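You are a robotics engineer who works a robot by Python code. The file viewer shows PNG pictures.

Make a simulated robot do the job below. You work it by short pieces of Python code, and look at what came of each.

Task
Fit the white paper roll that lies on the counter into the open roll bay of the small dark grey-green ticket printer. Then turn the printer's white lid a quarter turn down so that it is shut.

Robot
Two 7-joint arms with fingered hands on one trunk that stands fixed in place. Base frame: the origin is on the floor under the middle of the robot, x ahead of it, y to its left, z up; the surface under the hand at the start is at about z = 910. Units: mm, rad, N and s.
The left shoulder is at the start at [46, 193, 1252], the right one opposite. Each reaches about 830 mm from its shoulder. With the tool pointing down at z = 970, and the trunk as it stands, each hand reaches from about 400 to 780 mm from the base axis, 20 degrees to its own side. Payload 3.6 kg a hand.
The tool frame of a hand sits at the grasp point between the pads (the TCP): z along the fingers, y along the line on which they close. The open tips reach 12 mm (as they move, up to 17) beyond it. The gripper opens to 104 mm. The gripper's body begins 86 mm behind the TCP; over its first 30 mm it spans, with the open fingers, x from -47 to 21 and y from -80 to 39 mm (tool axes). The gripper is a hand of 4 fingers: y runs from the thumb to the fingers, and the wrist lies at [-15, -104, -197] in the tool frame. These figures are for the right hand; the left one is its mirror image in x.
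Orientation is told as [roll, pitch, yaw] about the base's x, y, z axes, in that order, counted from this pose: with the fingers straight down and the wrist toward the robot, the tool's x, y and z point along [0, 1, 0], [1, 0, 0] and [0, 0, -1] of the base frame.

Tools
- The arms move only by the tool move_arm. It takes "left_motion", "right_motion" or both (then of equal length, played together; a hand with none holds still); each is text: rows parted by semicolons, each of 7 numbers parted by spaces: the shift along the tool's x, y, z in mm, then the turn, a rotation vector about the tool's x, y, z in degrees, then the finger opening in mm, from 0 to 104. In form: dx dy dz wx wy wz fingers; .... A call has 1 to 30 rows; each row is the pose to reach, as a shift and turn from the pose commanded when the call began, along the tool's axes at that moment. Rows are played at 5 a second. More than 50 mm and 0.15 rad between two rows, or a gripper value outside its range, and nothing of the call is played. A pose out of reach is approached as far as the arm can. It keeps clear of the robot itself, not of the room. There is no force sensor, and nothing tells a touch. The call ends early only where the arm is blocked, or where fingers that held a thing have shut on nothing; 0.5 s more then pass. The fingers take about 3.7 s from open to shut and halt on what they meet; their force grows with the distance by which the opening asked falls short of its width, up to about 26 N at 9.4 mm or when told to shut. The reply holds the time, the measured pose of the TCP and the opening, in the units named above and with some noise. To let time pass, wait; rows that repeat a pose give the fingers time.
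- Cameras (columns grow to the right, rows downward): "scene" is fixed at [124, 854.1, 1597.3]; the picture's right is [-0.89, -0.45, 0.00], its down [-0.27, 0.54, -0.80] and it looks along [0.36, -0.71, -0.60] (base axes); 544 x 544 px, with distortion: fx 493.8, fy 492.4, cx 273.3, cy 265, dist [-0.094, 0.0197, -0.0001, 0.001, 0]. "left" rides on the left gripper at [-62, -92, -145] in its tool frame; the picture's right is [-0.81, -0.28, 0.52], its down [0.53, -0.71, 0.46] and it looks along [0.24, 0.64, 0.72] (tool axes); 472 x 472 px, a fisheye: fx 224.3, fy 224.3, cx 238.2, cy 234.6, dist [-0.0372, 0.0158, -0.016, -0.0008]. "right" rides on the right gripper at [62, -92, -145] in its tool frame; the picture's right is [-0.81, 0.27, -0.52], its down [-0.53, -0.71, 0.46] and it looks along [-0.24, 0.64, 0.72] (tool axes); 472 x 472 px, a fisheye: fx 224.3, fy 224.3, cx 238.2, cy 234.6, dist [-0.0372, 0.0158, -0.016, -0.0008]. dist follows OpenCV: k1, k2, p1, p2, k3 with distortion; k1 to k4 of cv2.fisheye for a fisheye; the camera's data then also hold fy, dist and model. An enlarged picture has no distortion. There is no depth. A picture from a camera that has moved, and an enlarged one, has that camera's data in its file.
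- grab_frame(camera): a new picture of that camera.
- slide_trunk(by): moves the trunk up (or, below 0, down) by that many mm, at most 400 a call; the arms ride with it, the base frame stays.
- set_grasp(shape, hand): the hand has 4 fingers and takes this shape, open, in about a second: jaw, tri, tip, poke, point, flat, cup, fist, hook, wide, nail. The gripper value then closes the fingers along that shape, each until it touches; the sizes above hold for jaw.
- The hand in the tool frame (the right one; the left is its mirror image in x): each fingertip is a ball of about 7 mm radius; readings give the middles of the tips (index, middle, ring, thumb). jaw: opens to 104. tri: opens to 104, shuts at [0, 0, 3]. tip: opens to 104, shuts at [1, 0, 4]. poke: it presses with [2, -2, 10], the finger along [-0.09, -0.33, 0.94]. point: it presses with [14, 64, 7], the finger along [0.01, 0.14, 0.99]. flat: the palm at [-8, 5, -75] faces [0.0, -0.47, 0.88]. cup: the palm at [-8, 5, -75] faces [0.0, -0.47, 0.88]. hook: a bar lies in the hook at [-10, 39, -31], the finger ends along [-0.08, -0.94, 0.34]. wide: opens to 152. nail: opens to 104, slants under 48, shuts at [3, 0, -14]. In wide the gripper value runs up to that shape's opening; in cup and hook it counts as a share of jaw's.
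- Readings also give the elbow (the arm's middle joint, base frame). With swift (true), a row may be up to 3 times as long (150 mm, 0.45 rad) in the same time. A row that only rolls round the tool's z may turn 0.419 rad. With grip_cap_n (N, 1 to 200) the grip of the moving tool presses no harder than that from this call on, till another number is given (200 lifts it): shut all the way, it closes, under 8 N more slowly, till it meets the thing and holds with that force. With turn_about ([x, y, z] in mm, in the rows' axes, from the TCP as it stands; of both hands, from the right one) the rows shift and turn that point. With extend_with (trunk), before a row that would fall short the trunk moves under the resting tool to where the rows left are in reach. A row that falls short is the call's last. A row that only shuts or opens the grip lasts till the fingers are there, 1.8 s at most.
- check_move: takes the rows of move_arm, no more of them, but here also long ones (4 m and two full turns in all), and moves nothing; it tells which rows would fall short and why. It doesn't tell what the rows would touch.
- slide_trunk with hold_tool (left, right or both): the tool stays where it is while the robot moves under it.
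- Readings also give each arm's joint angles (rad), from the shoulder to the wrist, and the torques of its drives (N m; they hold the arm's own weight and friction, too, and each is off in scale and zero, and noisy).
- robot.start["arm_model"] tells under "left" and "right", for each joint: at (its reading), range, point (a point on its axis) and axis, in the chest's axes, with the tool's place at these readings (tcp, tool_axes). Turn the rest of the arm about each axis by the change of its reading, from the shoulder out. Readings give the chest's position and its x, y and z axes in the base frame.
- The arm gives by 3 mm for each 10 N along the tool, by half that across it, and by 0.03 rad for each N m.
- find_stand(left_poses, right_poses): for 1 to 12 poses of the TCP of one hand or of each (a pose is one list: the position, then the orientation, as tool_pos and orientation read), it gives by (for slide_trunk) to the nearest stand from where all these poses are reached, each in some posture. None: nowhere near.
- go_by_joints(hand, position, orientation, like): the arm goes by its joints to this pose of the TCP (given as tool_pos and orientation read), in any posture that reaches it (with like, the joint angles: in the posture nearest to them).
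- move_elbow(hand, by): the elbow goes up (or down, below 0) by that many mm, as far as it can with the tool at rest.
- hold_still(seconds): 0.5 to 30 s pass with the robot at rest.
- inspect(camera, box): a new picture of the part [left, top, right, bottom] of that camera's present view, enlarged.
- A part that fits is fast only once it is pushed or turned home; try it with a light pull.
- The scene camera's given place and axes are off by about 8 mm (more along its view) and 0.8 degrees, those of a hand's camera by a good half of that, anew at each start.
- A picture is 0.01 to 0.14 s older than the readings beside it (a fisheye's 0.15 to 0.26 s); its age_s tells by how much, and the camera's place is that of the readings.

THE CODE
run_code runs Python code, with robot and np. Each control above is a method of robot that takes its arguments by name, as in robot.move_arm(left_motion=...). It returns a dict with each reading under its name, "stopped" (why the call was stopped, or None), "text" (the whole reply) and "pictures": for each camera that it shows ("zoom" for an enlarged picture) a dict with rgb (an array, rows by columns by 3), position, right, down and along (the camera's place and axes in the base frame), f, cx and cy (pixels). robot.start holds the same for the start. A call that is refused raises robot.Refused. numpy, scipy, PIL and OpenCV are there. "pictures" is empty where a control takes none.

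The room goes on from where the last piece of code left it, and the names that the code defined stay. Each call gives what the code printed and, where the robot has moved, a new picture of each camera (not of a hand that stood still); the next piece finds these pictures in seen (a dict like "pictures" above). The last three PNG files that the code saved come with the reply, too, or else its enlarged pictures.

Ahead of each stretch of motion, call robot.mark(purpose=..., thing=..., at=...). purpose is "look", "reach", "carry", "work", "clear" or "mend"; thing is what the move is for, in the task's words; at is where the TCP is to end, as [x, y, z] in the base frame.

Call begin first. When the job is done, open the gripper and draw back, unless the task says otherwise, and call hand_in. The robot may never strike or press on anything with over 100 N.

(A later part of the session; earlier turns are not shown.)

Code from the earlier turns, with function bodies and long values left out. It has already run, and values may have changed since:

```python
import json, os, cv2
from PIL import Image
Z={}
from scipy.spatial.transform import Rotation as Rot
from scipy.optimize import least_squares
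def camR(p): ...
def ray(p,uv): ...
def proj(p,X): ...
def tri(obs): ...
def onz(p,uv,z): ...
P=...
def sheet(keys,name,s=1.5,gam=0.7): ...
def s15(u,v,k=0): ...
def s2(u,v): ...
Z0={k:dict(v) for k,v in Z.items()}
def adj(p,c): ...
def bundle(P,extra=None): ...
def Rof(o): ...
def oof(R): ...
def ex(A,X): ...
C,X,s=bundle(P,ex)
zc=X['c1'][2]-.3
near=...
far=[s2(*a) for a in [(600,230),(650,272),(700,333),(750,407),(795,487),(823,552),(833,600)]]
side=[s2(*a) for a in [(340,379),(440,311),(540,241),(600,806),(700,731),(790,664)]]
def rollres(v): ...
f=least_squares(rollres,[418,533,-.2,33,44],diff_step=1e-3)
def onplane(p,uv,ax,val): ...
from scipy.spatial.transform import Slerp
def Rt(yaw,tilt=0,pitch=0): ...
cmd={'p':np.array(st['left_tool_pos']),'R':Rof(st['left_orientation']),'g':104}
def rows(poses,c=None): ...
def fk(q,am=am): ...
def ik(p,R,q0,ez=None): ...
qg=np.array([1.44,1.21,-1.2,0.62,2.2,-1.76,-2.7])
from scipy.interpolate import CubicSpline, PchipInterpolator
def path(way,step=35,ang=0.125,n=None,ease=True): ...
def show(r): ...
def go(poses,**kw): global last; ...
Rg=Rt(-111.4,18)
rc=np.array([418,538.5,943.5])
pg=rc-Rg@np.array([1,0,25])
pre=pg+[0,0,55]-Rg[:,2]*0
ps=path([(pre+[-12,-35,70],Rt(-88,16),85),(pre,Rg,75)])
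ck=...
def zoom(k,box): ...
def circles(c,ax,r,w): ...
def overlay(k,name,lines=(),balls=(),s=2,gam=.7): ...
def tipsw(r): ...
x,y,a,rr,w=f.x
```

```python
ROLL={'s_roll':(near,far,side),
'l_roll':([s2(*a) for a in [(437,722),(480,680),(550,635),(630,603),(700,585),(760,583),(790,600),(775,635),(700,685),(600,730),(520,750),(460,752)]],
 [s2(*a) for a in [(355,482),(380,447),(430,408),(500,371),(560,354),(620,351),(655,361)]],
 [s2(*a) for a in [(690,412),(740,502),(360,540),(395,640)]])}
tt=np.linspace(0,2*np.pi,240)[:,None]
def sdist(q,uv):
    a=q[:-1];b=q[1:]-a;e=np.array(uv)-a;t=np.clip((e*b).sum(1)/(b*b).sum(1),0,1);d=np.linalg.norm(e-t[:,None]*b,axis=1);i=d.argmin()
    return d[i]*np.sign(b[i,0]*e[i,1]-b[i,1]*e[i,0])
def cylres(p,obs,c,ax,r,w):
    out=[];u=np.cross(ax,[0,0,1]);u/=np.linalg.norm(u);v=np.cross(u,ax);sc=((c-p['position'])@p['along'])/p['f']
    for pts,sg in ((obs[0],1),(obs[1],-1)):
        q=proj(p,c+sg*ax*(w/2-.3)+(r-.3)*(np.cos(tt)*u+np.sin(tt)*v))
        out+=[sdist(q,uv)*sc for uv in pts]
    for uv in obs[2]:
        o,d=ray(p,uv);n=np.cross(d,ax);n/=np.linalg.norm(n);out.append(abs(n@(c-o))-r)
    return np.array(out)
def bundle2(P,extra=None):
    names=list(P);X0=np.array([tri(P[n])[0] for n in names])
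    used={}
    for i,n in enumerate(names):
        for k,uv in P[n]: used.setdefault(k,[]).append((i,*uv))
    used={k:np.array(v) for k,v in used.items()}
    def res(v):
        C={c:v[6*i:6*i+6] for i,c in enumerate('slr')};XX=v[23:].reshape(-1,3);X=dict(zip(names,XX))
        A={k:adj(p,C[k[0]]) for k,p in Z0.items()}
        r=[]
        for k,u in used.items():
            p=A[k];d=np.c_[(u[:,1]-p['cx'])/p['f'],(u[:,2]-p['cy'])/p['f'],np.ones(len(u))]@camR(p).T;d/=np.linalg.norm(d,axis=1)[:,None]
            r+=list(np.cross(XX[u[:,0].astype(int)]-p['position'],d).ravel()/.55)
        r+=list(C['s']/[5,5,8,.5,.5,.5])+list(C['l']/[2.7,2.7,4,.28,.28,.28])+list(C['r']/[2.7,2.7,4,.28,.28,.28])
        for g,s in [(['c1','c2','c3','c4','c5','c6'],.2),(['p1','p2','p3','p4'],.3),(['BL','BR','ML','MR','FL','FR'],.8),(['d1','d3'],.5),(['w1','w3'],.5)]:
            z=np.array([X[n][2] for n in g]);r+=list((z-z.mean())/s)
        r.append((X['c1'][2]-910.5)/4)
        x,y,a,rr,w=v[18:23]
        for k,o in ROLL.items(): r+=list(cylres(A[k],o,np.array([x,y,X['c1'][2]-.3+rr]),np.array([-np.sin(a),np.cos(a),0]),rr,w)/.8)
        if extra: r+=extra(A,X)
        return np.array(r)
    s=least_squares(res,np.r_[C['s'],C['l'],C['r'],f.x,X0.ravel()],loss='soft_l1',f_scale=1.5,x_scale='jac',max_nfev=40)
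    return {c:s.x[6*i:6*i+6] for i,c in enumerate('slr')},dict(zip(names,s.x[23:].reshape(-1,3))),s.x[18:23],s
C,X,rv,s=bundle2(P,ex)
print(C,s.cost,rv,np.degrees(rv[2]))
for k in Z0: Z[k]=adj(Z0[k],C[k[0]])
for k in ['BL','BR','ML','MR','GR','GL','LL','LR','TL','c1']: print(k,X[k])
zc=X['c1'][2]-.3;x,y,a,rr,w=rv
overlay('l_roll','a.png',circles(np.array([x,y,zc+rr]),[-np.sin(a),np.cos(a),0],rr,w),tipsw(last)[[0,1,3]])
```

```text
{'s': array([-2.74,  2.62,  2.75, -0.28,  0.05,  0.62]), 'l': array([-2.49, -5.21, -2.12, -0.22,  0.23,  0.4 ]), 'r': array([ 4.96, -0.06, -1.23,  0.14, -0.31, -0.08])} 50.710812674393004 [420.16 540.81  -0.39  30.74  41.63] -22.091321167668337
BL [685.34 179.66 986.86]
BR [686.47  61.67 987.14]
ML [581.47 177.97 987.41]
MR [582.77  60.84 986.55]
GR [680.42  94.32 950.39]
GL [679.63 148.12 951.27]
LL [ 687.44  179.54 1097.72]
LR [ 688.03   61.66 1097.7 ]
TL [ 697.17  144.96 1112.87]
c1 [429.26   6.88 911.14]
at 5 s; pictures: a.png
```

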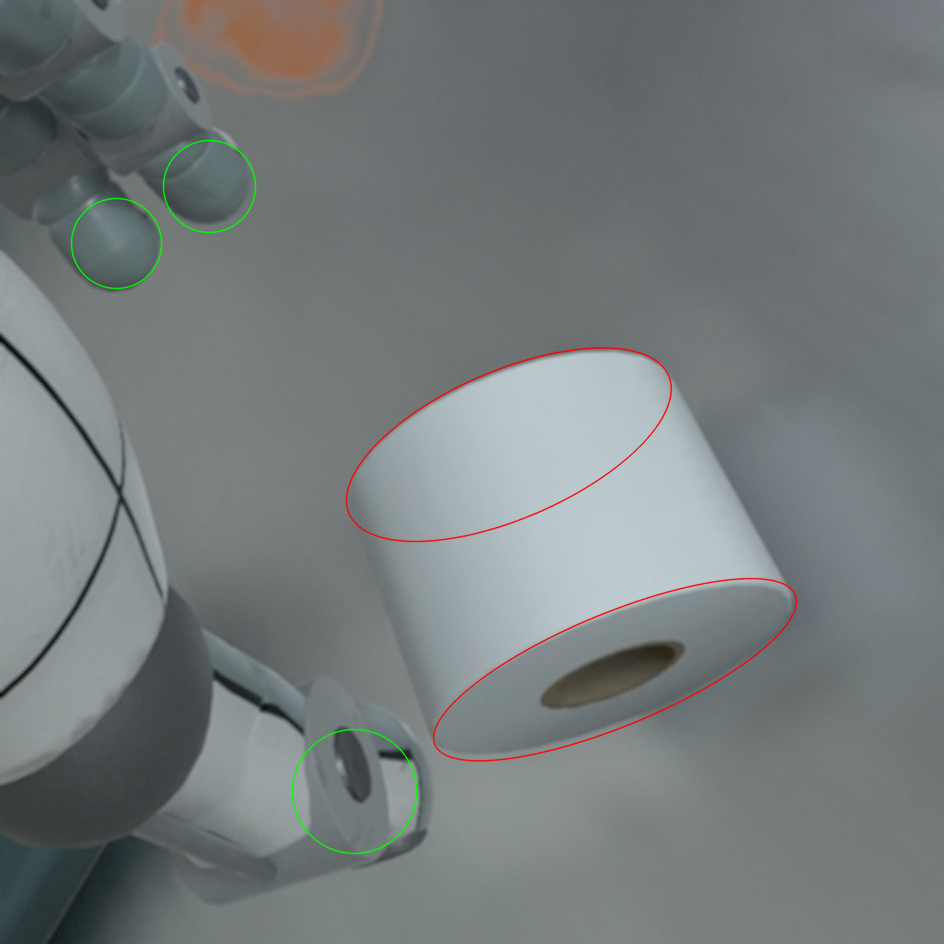

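```python
Rg=Rt(-112,18);rc=np.array([420.2,540.8,940.5])
pg=rc-Rg@np.array([0,0,22.5])-[.4,.5,.5];print(pg)
robot.mark(purpose='reach',thing='white paper roll',at=pg.round(1).tolist())
ps=path([(pg,Rg,62)],step=16)
r=go(ps+[(pg,Rg,0)],grip_cap_n=12)
zoom('l_g',[190,170,330,310]);zoom('s_g',[140,400,240,500])
overlay('l_g','a.png',circles(rc,Rg[:,1],30.3,41),tipsw(last)[[0,1,3]])
overlay('s_g','b.png',circles(rc,Rg[:,1],30.3,41),tipsw(last)[[0,1,3]])
```

```text
[413.35 542.9  961.4 ]
{'stopped': None, 't': 6.2, 'left_tool_pos': [412.0, 543.0, 969.2], 'left_orientation': [0.315, 0.002, -1.95], 'left_opening': 61.6, 'left_shape': 'tri', 'left_fingertips': [[-8.5, 38.5, 4.2], [9.9, 38.3, 3.5], [25.7, -7.2, -54.6], [0.3, -39.4, 3.0]], 'left_joint angles': [-1.18, 2.065, 0.71, 0.506, 2.852, -1.719, -2.826], 'left_joint torques': [14.09, -0.2, 2.58, -3.24, 0.34, -0.44, 0.01], 'left_elbow': [211.3, 456.1, 1235.9], 'left hand out of reach, approached as far as the arm can': 'row 5 (row 5: joint 1, 5 at its end (1 is at the shoulder); short by 8.0 mm and 0.0 rad)', "left joints allow a turn about the tool's z of": [0.349, -1.92], 'chest position': [27.4, -0.3, 1258.2]}
err [-1.35  0.1   7.8 ] [ 0.09 -0.09  0.27]
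t: 6.2
left_tool_pos: [412.0, 543.0, 969.2]
left_orientation: [0.315, 0.002, -1.95]
left_opening: 61.6
left_shape: tri
left_fingertips: [[-8.5, 38.5, 4.2], [9.9, 38.3, 3.5], [25.7, -7.2, -54.6], [0.3, -39.4, 3.0]]
left_joint angles: [-1.18, 2.065, 0.71, 0.506, 2.852, -1.719, -2.826]
left_joint torques: [14.09, -0.2, 2.58, -3.24, 0.34, -0.44, 0.01]
left_elbow: [211.3, 456.1, 1235.9]
left hand out of reach, approached as far as the arm can: row 5 (row 5: joint 1, 5 at its end (1 is at the shoulder); short by 8.0 mm and 0.0 rad)
right_tool_pos: [484.0, -34.2, 1328.7]
right_orientation: [0.0, -0.001, 0.0]
right_opening: 104.0
right_shape: jaw
right_fingertips: [[6.1, 58.3, 2.8], [-10.5, 58.1, 4.4], [-28.5, 59.0, -0.6], [0.6, -59.6, 2.4]]
right_joint angles: [2.318, 0.405, -1.187, 1.625, -1.78, 1.866, -1.993]
right_joint torques: [12.34, 1.85, 4.72, -1.78, -0.81, -0.29, 0.12]
right_elbow: [314.0, -292.8, 1381.1]
left joints allow a turn about the tool's z of: [0.349, -1.92]
trunk travel left (down, up): [-477.0, 59.0]
chest position: [27.4, -0.3, 1258.2]
chest axes: [[0.9439, 0.0, -0.3303], [0.0, 1.0, 0.0001], [0.3303, -0.0001, 0.9439]]
at 6 s; pictures: scene, left, a.png, b.png
```

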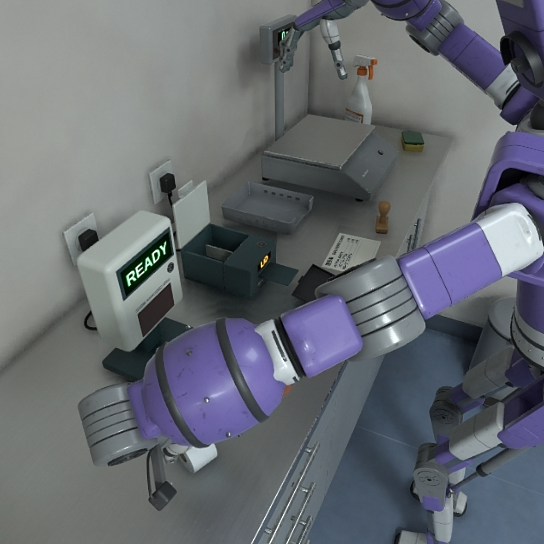

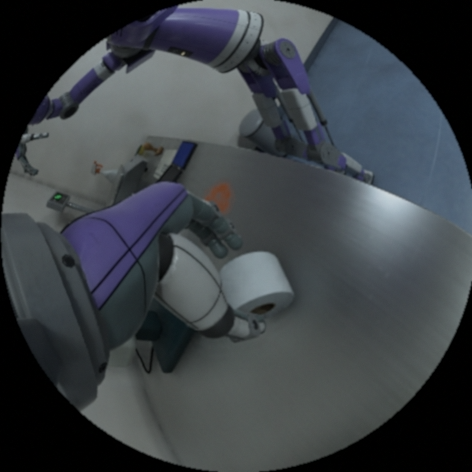

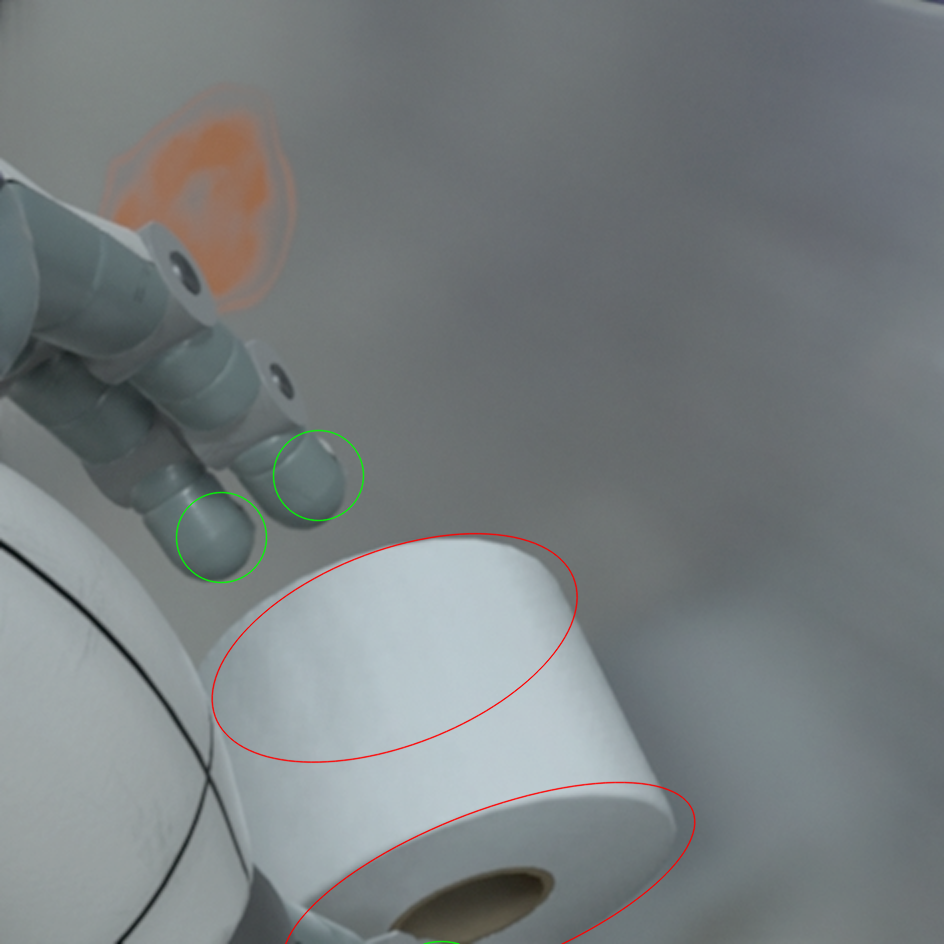

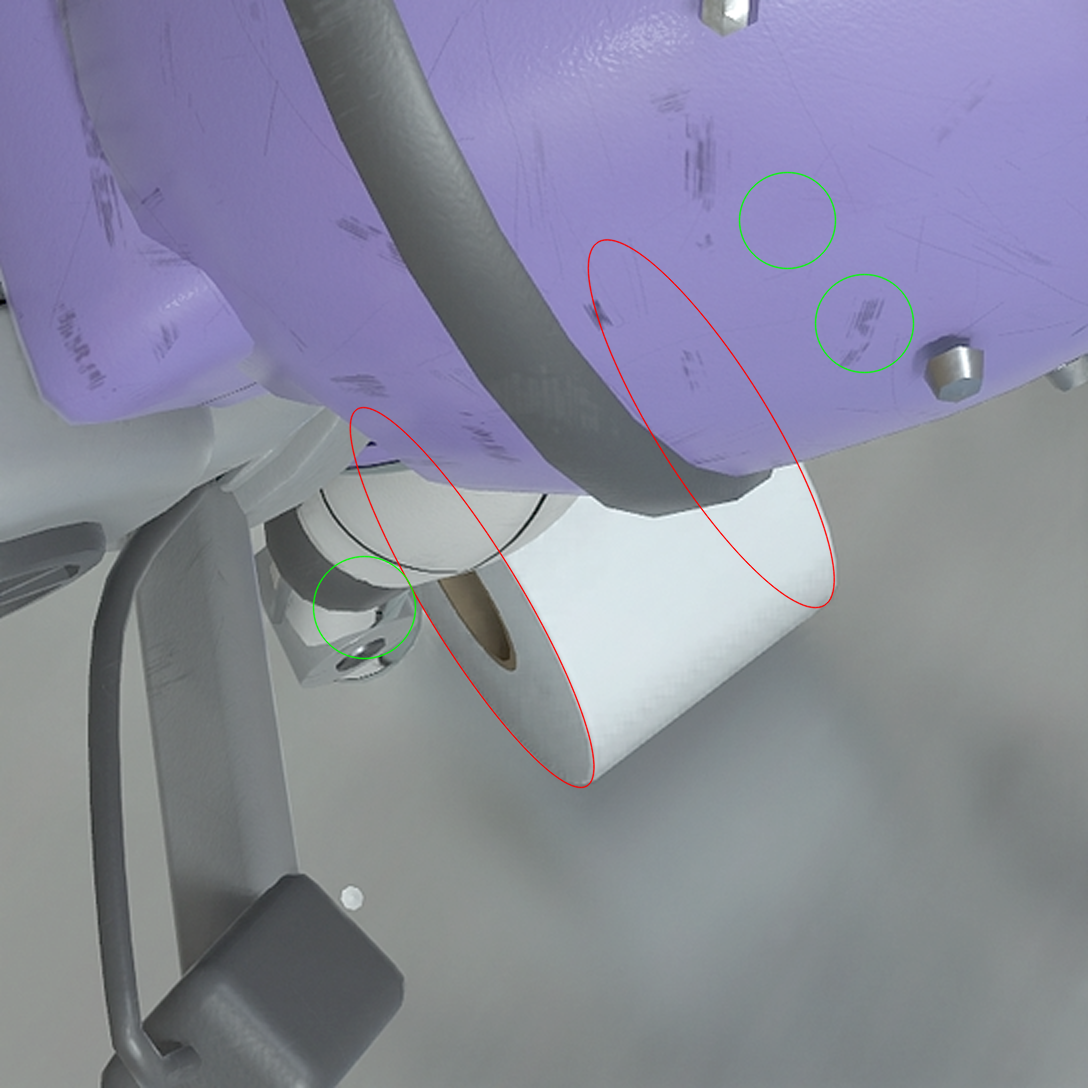

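```python
robot.mark(purpose='reach',thing='white paper roll',at=pg.round(1).tolist())
r=robot.slide_trunk(by=-50,hold_tool='left');last=r;print(r['text'])
print(robot.check_move(left_motion='0 0 0 0 0 0 62')['text']);print(tipsw(r))
```

```text
t: 7.8
left_tool_pos: [411.6, 543.5, 968.9]
left_orientation: [0.313, 0.003, -1.949]
left_opening: 62.1
left_shape: tri
left_fingertips: [[-8.5, 38.5, 4.2], [9.9, 38.3, 3.5], [25.7, -7.2, -54.6], [0.3, -39.4, 3.0]]
left_joint angles: [-0.695, 1.927, 0.6, 0.766, 2.677, -1.714, -2.688]
left_joint torques: [11.35, 5.25, 4.43, -3.1, 0.55, -0.46, -0.07]
left_elbow: [186.2, 478.5, 1225.9]
right_tool_pos: [482.2, -33.3, 1280.8]
right_orientation: [-0.002, 0.001, 0.002]
right_opening: 104.0
right_shape: jaw
right_fingertips: [[6.1, 58.3, 2.8], [-10.5, 58.1, 4.4], [-28.5, 59.0, -0.6], [0.6, -59.6, 2.4]]
right_joint angles: [2.45, 0.412, -1.166, 1.669, -1.745, 1.901, -1.957]
right_joint torques: [11.53, 1.44, 4.35, -2.24, -0.79, -0.29, 0.09]
right_elbow: [328.0, -293.0, 1330.8]
trunk travel left (down, up): [-427.0, 109.0]
chest position: [46.6, -0.3, 1204.7]
chest axes: [[0.9004, 0.0, -0.435], [0.0, 1.0, -0.0001], [0.435, 0.0001, 0.9004]]
every row is in reach
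left fingertips at the last pose, as now bent (base frame): [[392.0, 510.0, 964.0], [407.0, 504.0, 969.0], [421.0, 547.0, 1030.0], [427.0, 579.0, 968.0]]
[[ 391.08  510.25  962.17]
 [ 407.21  504.03  968.5 ]
 [ 421.29  547.2  1028.78]
 [ 427.28  579.68  966.26]]
at 8 s; pictures: scene, right
```

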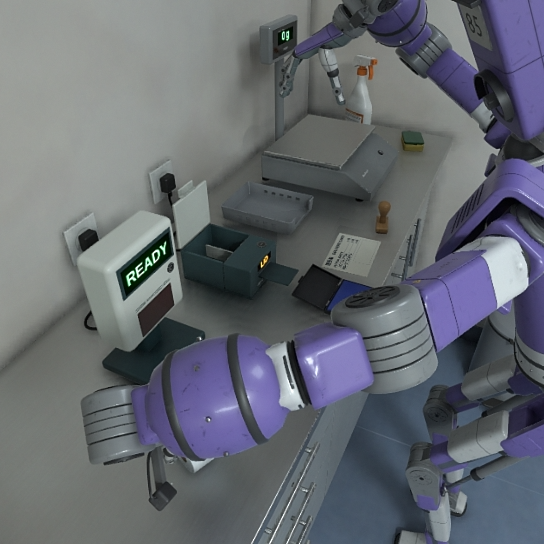

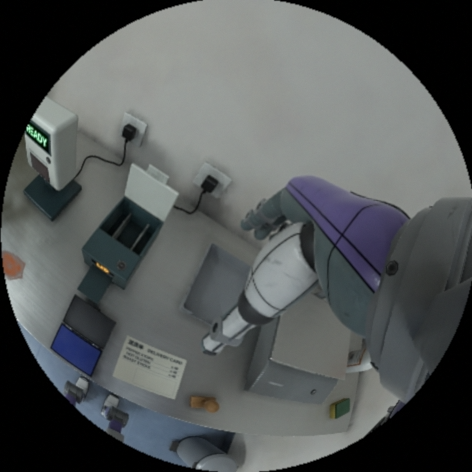

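```python
CH=np.array(r['chest axes']).T;CP=np.array(r['chest position'])
cmd.update(p=np.array(r['left_tool_pos'])+[0,-.3,.8],R=Rof(r['left_orientation']),g=62)
pg=np.array([413.8,542.6,961.3]);Rg=Rt(-111.7,18)
r=go([(pg,Rg,56),(pg,Rg,0)],grip_cap_n=12)
zoom('l_g',[200,215,320,335]);zoom('s_g',[140,400,240,500])
overlay('l_g','a.png',circles(rc,Rg[:,1],30.3,41),tipsw(last)[[0,1,3]])
```

```text
{'stopped': None, 't': 9.6, 'left_tool_pos': [415.2, 543.0, 962.8], 'left_orientation': [0.313, 0.001, -1.949], 'left_opening': 36.3, 'left_shape': 'tri', 'left_fingertips': [[-9.5, 25.1, 3.9], [9.8, 26.1, 4.4], [25.1, -7.7, -59.7], [0.5, -27.5, 2.9]], 'left_joint angles': [-0.737, 1.925, 0.658, 0.757, 2.66, -1.712, -2.684], 'left_joint torques': [12.03, 4.33, 4.32, -2.31, 0.48, -0.52, -0.05], 'left_elbow': [188.7, 480.2, 1219.0], "left joints allow a turn about the tool's z of": [0.524, -2.094], 'chest position': [45.8, 0.3, 1202.3]}
err [1.4 0.4 1.5] [0.08 0.04 0.03]
at 10 s; pictures: scene, left, a.png
```

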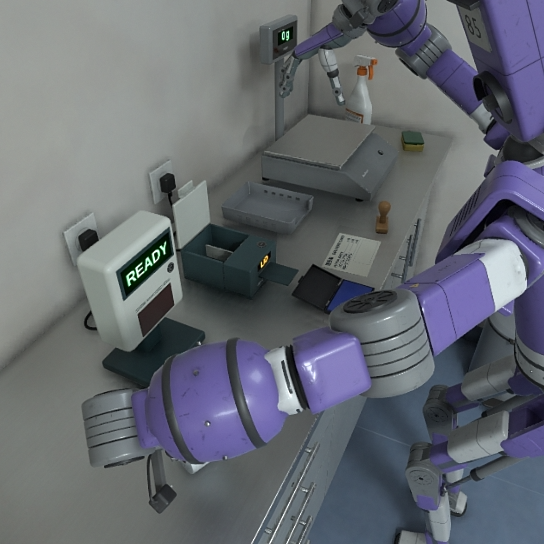

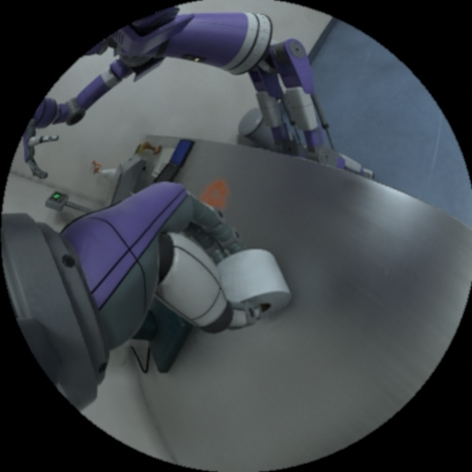

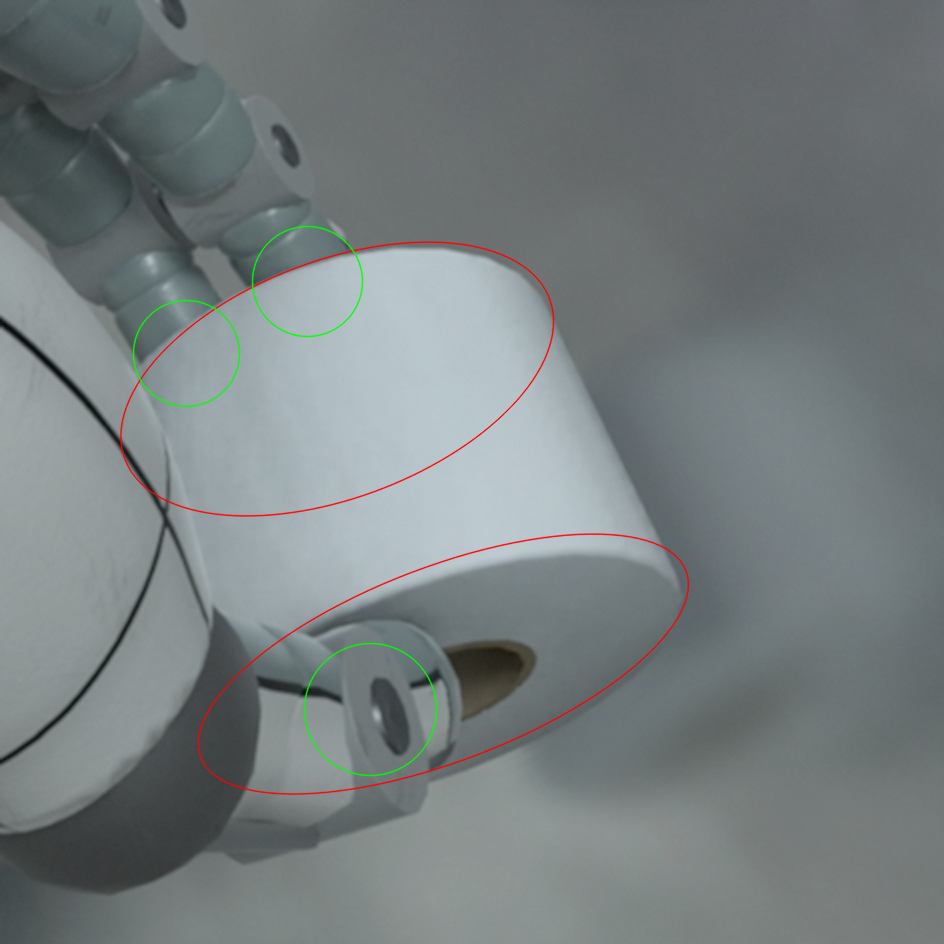

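```python
cmd['p']=pg+[1.0,.2,1.0]
Rp=Rt(-89.5,18)
over=np.array([624,121,1058.])
ps=path([(cmd['p']+[0,-6,35],Rg,0),([425,450,1050],Rt(-107,18),0),([455,230,1072],Rt(-95,18),0),([530,135,1072],Rt(-90,18),0),(over,Rp,0)],step=32)
print(len(ps))
ck=robot.check_move(left_motion=rows(ps+[(over-[0,0,45],Rp,0),(over-[0,0,92],Rp,0)]))['text'];print(ck)
q=np.array(last['left_joint angles']);CH=np.array(last['chest axes']).T;CP=np.array(last['chest position'])
for p,R,g in ps[1::2]+[(over-[0,0,45],Rp,0),(over-[0,0,92],Rp,0)]:
    q,e=ik(p,R,q);pts=fk(q)[2];print(p.round(),q,round(e,1),pts[3].round(),pts[5].round())
```

```text
20
every row is in reach
left fingertips at the last pose, as now bent (base frame): [[615.0, 95.0, 960.0], [632.0, 94.0, 965.0], [627.0, 127.0, 1031.0], [623.0, 147.0, 964.0]]
[ 415.  532. 1005.] [-0.56  1.89  0.66  0.85  2.57 -1.75 -2.55] 0.0 [ 173.  484. 1235.] [ 409.  647. 1198.]
[ 420.  490. 1036.] [-0.35  1.79  0.69  1.13  2.45 -1.68 -2.28] 0.0 [ 142.  493. 1238.] [ 409.  604. 1229.]
[ 427.  433. 1053.] [-0.25  1.74  0.72  1.39  2.4  -1.57 -2.01] 0.0 [ 126.  498. 1233.] [ 411.  546. 1246.]
[ 433.  369. 1063.] [-0.21  1.73  0.74  1.63  2.37 -1.41 -1.77] 0.0 [ 122.  498. 1234.] [ 411.  481. 1255.]
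[ 442.  298. 1069.] [-0.21  1.79  0.74  1.82  2.36 -1.2  -1.55] 0.0 [ 135.  493. 1250.] [ 412.  408. 1262.]
[ 454.  233. 1072.] [-0.24  1.93  0.75  1.93  2.35 -0.97 -1.36] 0.0 [ 162.  478. 1279.] [ 417.  341. 1264.]
[ 485.  172. 1072.] [-0.33  2.14  0.79  1.91  2.39 -0.79 -1.24] 0.0 [ 210.  444. 1311.] [ 443.  279. 1264.]
[ 528.  136. 1072.] [-0.43  2.32  0.85  1.76  2.44 -0.72 -1.2 ] 0.0 [ 253.  407. 1323.] [ 482.  240. 1264.]
[ 574.  125. 1067.] [-0.55  2.43  0.92  1.56  2.49 -0.77 -1.28] 0.0 [ 285.  380. 1313.] [ 526.  229. 1260.]
[ 624.  121. 1058.] [-0.68  2.55  0.99  1.28  2.55 -0.85 -1.38] 0.0 [ 318.  347. 1293.] [ 576.  225. 1250.]
[ 624.  121. 1013.] [-0.76  2.54  0.98  1.3   2.54 -0.77 -1.42] 0.0 [ 324.  349. 1272.] [ 576.  225. 1205.]
[624. 121. 966.] [-0.86  2.54  0.98  1.29  2.53 -0.7  -1.47] 0.0 [ 330.  348. 1248.] [ 576.  225. 1158.]
at 10 s; pictures: scene
```

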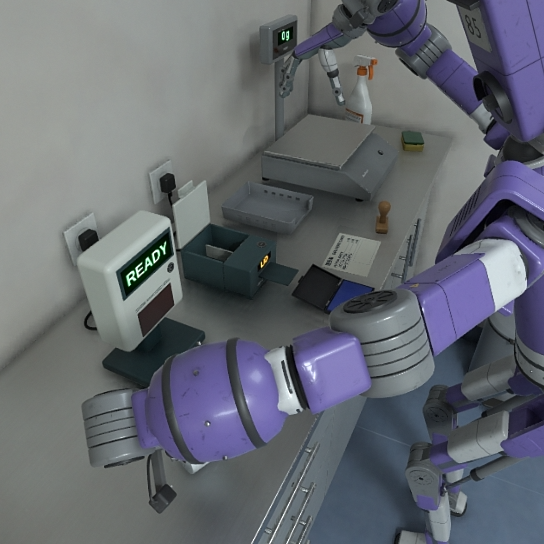

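```python
robot.mark(purpose='carry',thing='white paper roll',at=[624,121,968])
r=go(ps)
zoom('l_o',[190,215,330,355]);zoom('s_o',[165,175,275,285]);zoom('r_o',[90,175,175,260])
Rm=Rof(r['left_orientation']);c_=r['left_tool_pos']+Rm@np.array([0,-1,23])
for k,n in (('l_o','a'),('s_o','b'),('r_o','c')): overlay(k,n+'.png',[],[])
```

```text
{'stopped': None, 't': 14.1, 'left_tool_pos': [621.1, 118.8, 1058.4], 'left_orientation': [0.31, 0.001, -1.566], 'left_opening': 36.1, 'left_shape': 'tri', 'left_fingertips': [[-9.5, 25.1, 3.9], [8.4, 26.0, 5.0], [24.7, -5.8, -65.6], [0.5, -27.5, 2.9]], 'left_joint angles': [-0.798, 2.499, 1.196, 1.292, 2.342, -0.918, -1.267], 'left_joint torques': [20.87, 0.6, 7.25, -1.73, 0.44, 0.79, -0.04], 'left_elbow': [319.9, 360.0, 1269.1], "left joints allow a turn about the tool's z of": [0.175, -0.698], 'chest position': [46.4, -0.3, 1203.7]}
err [-2.9 -2.2  0.4] [ 0.06  0.24 -0.23]
at 14 s; pictures: scene, left, a.png, b.png, c.png
```

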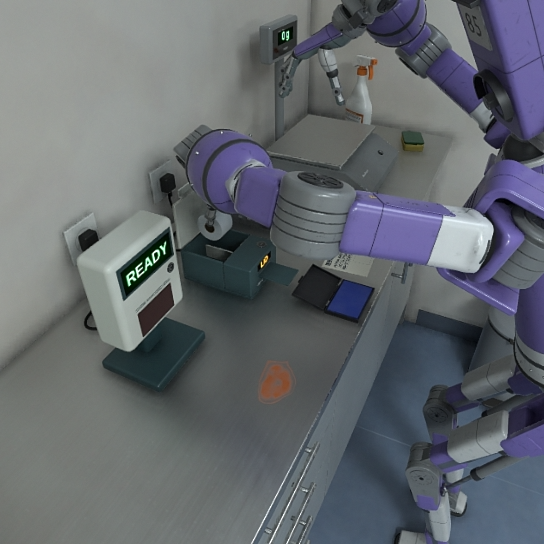

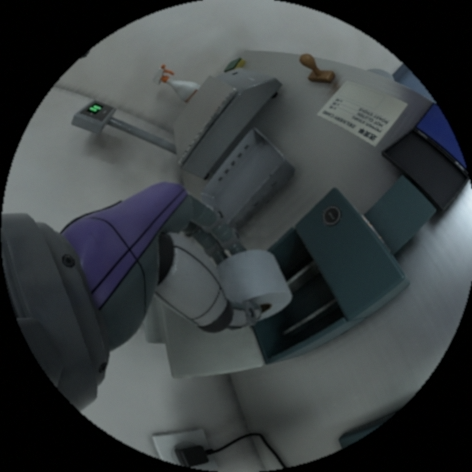

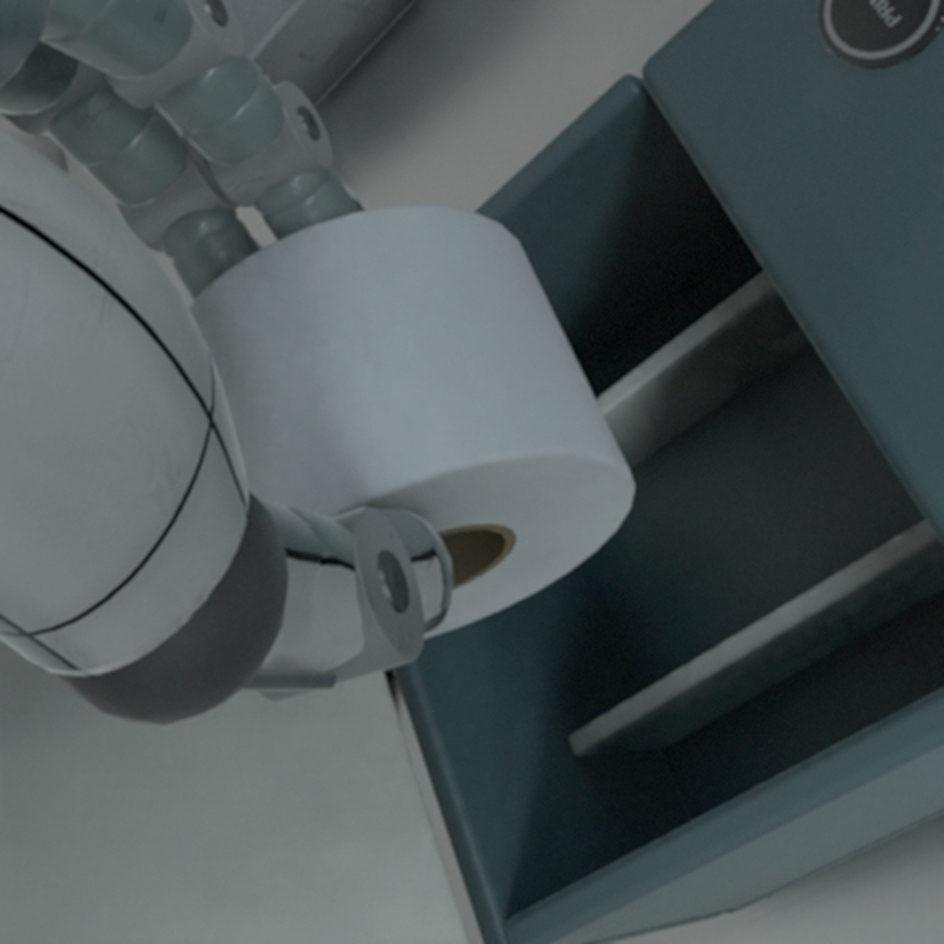

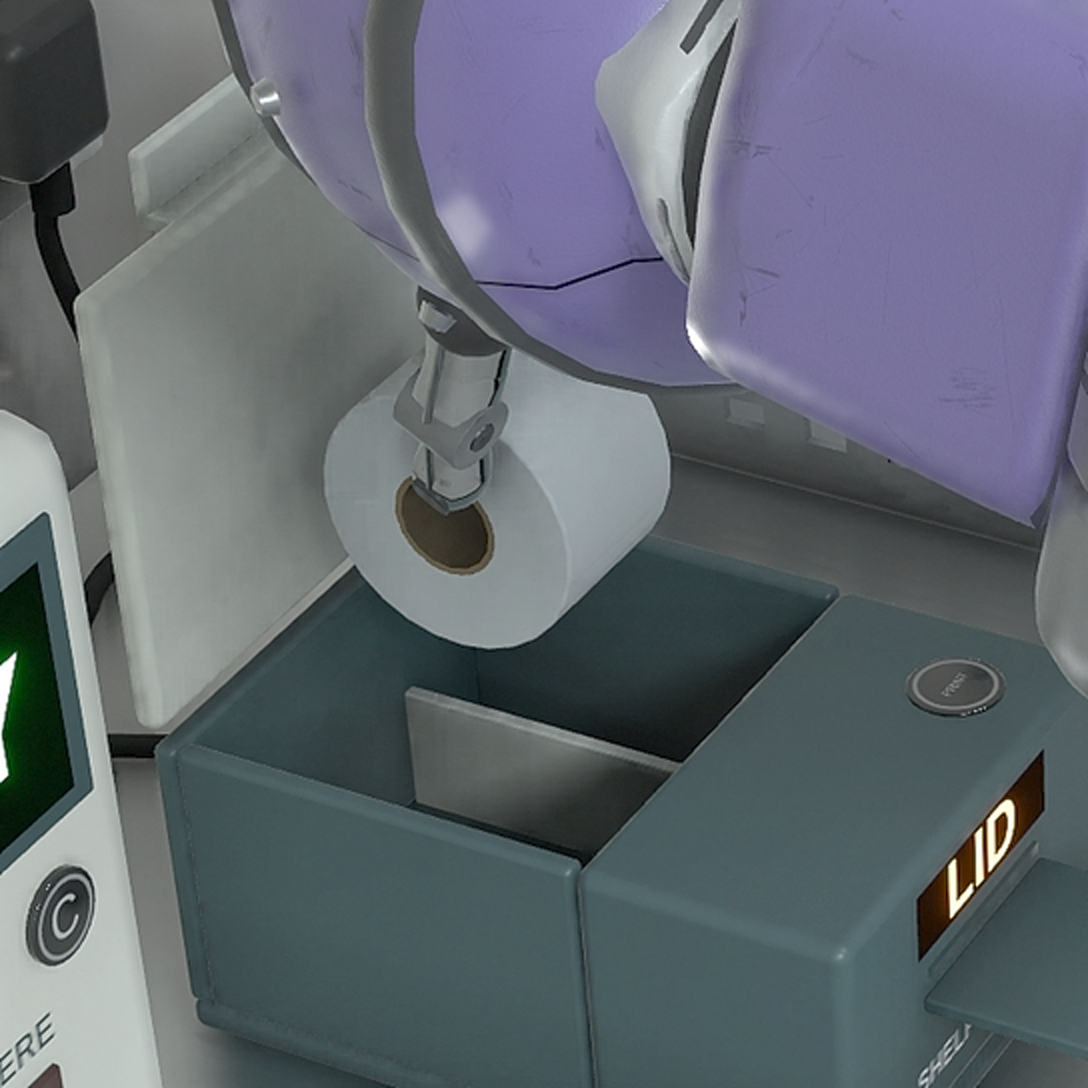

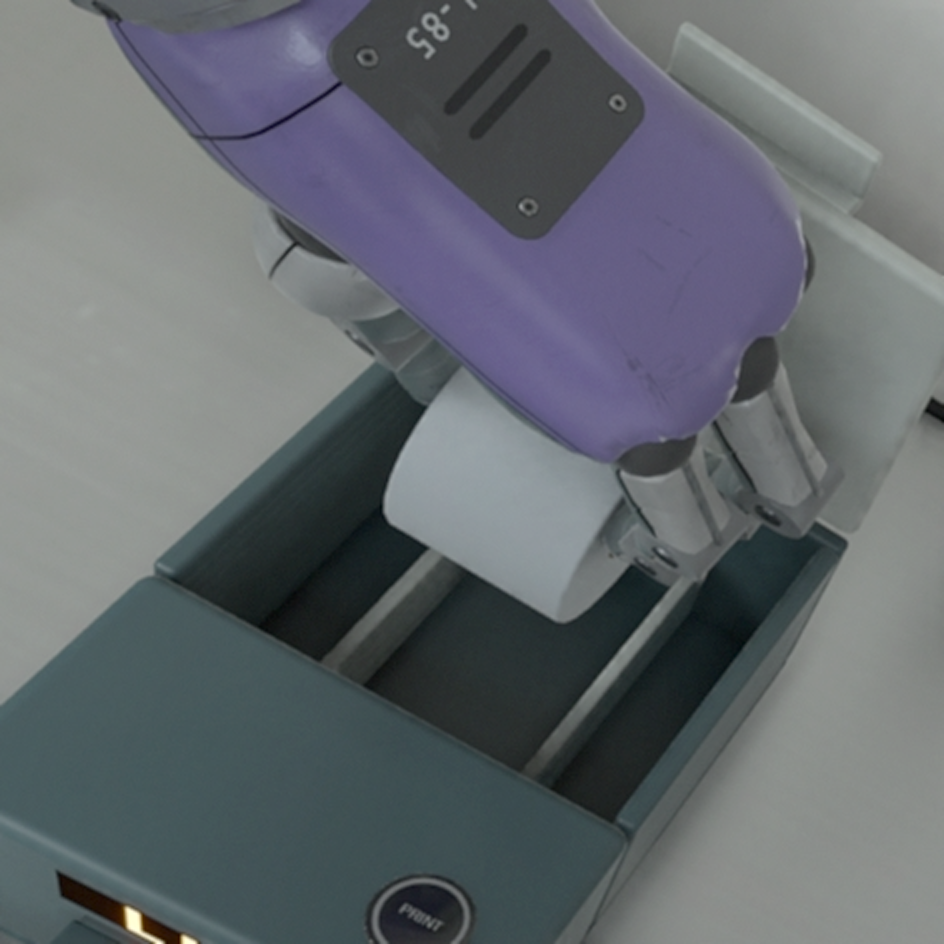

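```python
S=lambda L:[s2(*a) for a in L]
RO={'l_o':(S([(365,503),(420,480),(480,463),(550,455),(605,461),(634,490),(618,530),(570,573),(500,612),(440,634)]),S([(198,295),(250,257),(320,223),(400,206),(470,211),(515,237)]),S([(550,308),(600,410)])),
's_o':(S([(324,475),(335,530),(375,592),(430,632),(490,648),(540,636),(565,590),(565,540),(545,485),(335,430)]),S([(655,402),(670,460),(662,510)]),S([(580,598),(630,547),(375,388)])),
'r_o':(S([(384,505),(397,460),(425,412),(455,377)]),S([(562,623),(590,605),(620,575),(563,592),(580,555),(605,520)]),S([(420,543),(480,579),(530,608)]))}
def res3(v,ret=False):
    A={k+'_o':adj(Z0[k+'_o'],v[6*i:6*i+6]) for i,k in enumerate('slr')}
    c=v[18:21];ax=np.array([v[21],1,v[22]]);ax/=np.linalg.norm(ax);rr,w=v[23:25]
    o=v[25:28];Rb=Rot.from_euler('z',v[28]).as_matrix();gi,gt,gz,fz,W,Lb,Lg,bx,by,bz=v[29:39]
    T=lambda p:o+Rb@np.array(p,float)
    r=[]
    for k in RO:r+=list(cylres(A[k],RO[k],c,ax,rr,w)/.4)
    def line(k,pts,p,d=(1,0,0)):
        for uv in S(pts):
            a,b=ray(A[k],uv);n=np.cross(b,Rb@d);r.append((T(p)-a)@n/np.linalg.norm(n)/.4)
    def pt(k,uv,p,s=.6):
        a,b=ray(A[k],s2(*uv));r.extend(np.cross(T(p)-a,b)/s)
    line('l_o',[(568,737),(925,520)],(0,gi,gz));line('l_o',[(577,756),(938,540)],(0,gi+gt,gz))
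    line('l_o',[(597,398),(762,272)],(0,-gi-gt,gz));line('l_o',[(604,412),(773,287)],(0,-gi,gz));line('l_o',[(634,466),(810,345)],(0,-gi,fz))
    line('l_o',[(660,110),(940,537)],(0,0,0),(0,1,0));line('l_o',[(478,211),(625,78)],(0,-W,0))
    line('r_o',[(321,661),(430,549)],(0,gi+gt,gz));line('r_o',[(334,668),(443,556)],(0,gi,gz));line('r_o',[(366,683),(465,572)],(0,gi,fz))
    line('r_o',[(523,771),(674,585)],(0,-gi,gz));line('r_o',[(536,778),(690,583)],(0,-gi-gt,gz));line('r_o',[(160,577),(620,828)],(0,0,0),(0,1,0))
    line('s_o',[(413,687),(682,763)],(0,-gi-gt,gz));line('s_o',[(407,694),(675,770)],(0,-gi,gz));line('s_o',[(416,803),(570,848)],(0,-gi,fz));line('s_o',[(600,850),(820,616)],(0,0,0),(0,1,0))
    pt('s_o',(407,694),(Lg,-gi,gz));pt('l_o',(568,737),(Lg,gi,gz))
    pt('s_o',(158,750),(Lb,W,0),1);pt('r_o',(846,541),(Lb,-W,0),1)
    pt('s_o',(578,868),(0,W,0),1);pt('s_o',(840,594),(0,-W,0),1);pt('l_o',(638,72),(0,-W,0),1);pt('r_o',(152,571),(0,W,0),1);pt('r_o',(632,836),(0,-W,0),1)
    pt('s_o',(955,684),(bx,by,bz));pt('r_o',(420,916),(bx,by,bz));pt('l_o',(880,4),(bx,by,bz),1)
    r+=list((v[:6]-C['s'])/[3,3,4,.15,.15,.15])+list((v[6:12]-np.array([-1,-3.5,-1.5,-.22,.25,.35]))/[1.5,1.5,2,.2,.2,.2])+list((v[12:18]-C['r'])/[3,3,3,.2,.2,.2])
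    if ret:return A,c,ax,o,Rb
    return np.array(r)
v0=np.r_[C['s'],C['l'],C['r'],c_,0,0,30.3,41,582,120,987,0,25,4,-36,-68,59,104,98,-42,-33,2]
s3=least_squares(res3,v0,loss='soft_l1',x_scale='jac');v=s3.x
print(s3.cost,v[:18].reshape(3,6));print('roll',v[18:21],np.degrees(v[21:23]),v[23:25]);print('bay',v[25:28],np.degrees(v[28]),v[29:])
print('roll in tool',Rm.T@(v[18:21]-r['left_tool_pos']))
A,c3,ax3,ob,Rb=res3(v,True);Z.update(A)
print('knuckles',tri([('r_o',(661,554)),]+[('r_o',(661,555))])[1])
cov=np.linalg.inv(s3.jac.T@s3.jac);print('sd dy',np.sqrt(cov[19,19]+cov[26,26]-2*cov[19,26]))
```

```text
34.00993014874708 [[-0.59  4.47  5.86 -0.33  0.03  0.7 ]
 [-1.28 -3.12 -1.35  0.09  0.42 -0.11]
 [ 5.57 -0.93 -3.2   0.13 -0.33 -0.1 ]]
roll [ 629.22  120.78 1035.27] [ 0.57 -0.21] [31.07 42.44]
bay [580.42 121.21 984.87] 0.4735653747748008 [ 25.42   3.52 -36.47 -68.01  59.39 104.27  97.75 -41.86 -33.56   2.49]
roll in tool [ 0.69 -1.91 24.51]
knuckles [0. 0.]
sd dy 0.38565079311551975
at 14 s; pictures: none, as the robot has not moved
```

```python
for nm,o in {'PIP':[('l_o',s2(215,10)),('r_o',s2(661,554))],'DIP':[('l_o',s2(308,122)),('r_o',s2(613,545))],'thumbIP':[('l_o',s2(392,581)),('s_o',s2(483,433))],'thumb corner':[('l_o',s2(418,660)),('s_o',s2(457,468))]}.items():
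    Xp,e=tri(o);print(nm,Rm.T@(Xp-r['left_tool_pos']),Xp-[0,-.8,87.6],e)
```

```text
PIP [-18.22  36.49 -34.1 ] [593.53  82.95 997.68] [0.26 0.26]
DIP [-18.58  25.34 -16.86] [598.38  94.14 981.17] [0.84 0.84]
thumbIP [ -9.28 -38.42 -17.26] [606.82 157.94 984.44] [0.36 0.36]
thumb corner [ -7.94 -45.6  -12.17] [609.61 165.13 980.02] [0.38 0.38]
at 14 s; pictures: none, as the robot has not moved
```

```python
Rp2=Rt(-88.6,18);p0=cmd['p'].copy();p_meas0=np.array(r['left_tool_pos'])
rt=Rm.T@(v[18:21]-r['left_tool_pos']);axt=Rm.T@ax3
ps=[(p0+[0,.7,-d],Rp2,0) for d in (8,22,37,50,61,70,78,84,87.3)]
ck=robot.check_move(left_motion=rows(ps))['text'];print(ck)
if ck.startswith('every'):
    robot.mark(purpose='carry',thing='white paper roll',at=[621,119.5,971])
    r=go(ps)
    C['s'],C['l'],C['r']=v[:18].reshape(3,6)
    zoom('l_i',[190,205,340,355]);zoom('s_i',[165,190,275,300]);zoom('r_i',[90,180,175,265])
    Rm=Rof(r['left_orientation']);c_=r['left_tool_pos']+Rm@rt;print(c_)
    for k,n in (('l_i','a'),('s_i','b'),('r_i','c')): overlay(k,n+'.png',circles(c_,Rm@axt,31,42.4),[])
```

```text
every row is in reach
left fingertips at the last pose, as now bent (base frame): [[616.0, 96.0, 965.0], [633.0, 96.0, 970.0], [626.0, 126.0, 1042.0], [623.0, 148.0, 968.0]]
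{'stopped': None, 't': 16.4, 'left_tool_pos': [622.1, 121.4, 971.0], 'left_orientation': [0.317, -0.001, -1.548], 'left_opening': 36.8, 'left_shape': 'tri', 'left_fingertips': [[-7.9, 24.3, 4.5], [8.4, 26.0, 5.0], [24.7, -5.8, -65.6], [-1.4, -27.4, 2.9]], 'left_joint angles': [-0.951, 2.487, 1.169, 1.319, 2.297, -0.756, -1.321], 'left_joint torques': [20.42, 0.68, 7.3, -1.36, 0.47, 0.53, -0.07], 'left_elbow': [330.1, 361.6, 1229.4], "left joints allow a turn about the tool's z of": [0.175, -0.524], 'chest position': [46.2, -0.4, 1203.7]}
err [-1.9 -0.3  0.3] [-0.05 -0.16 -0.09]
[630.35 123.48 947.93]
at 16 s; pictures: scene, left, a.png, b.png, c.png
```

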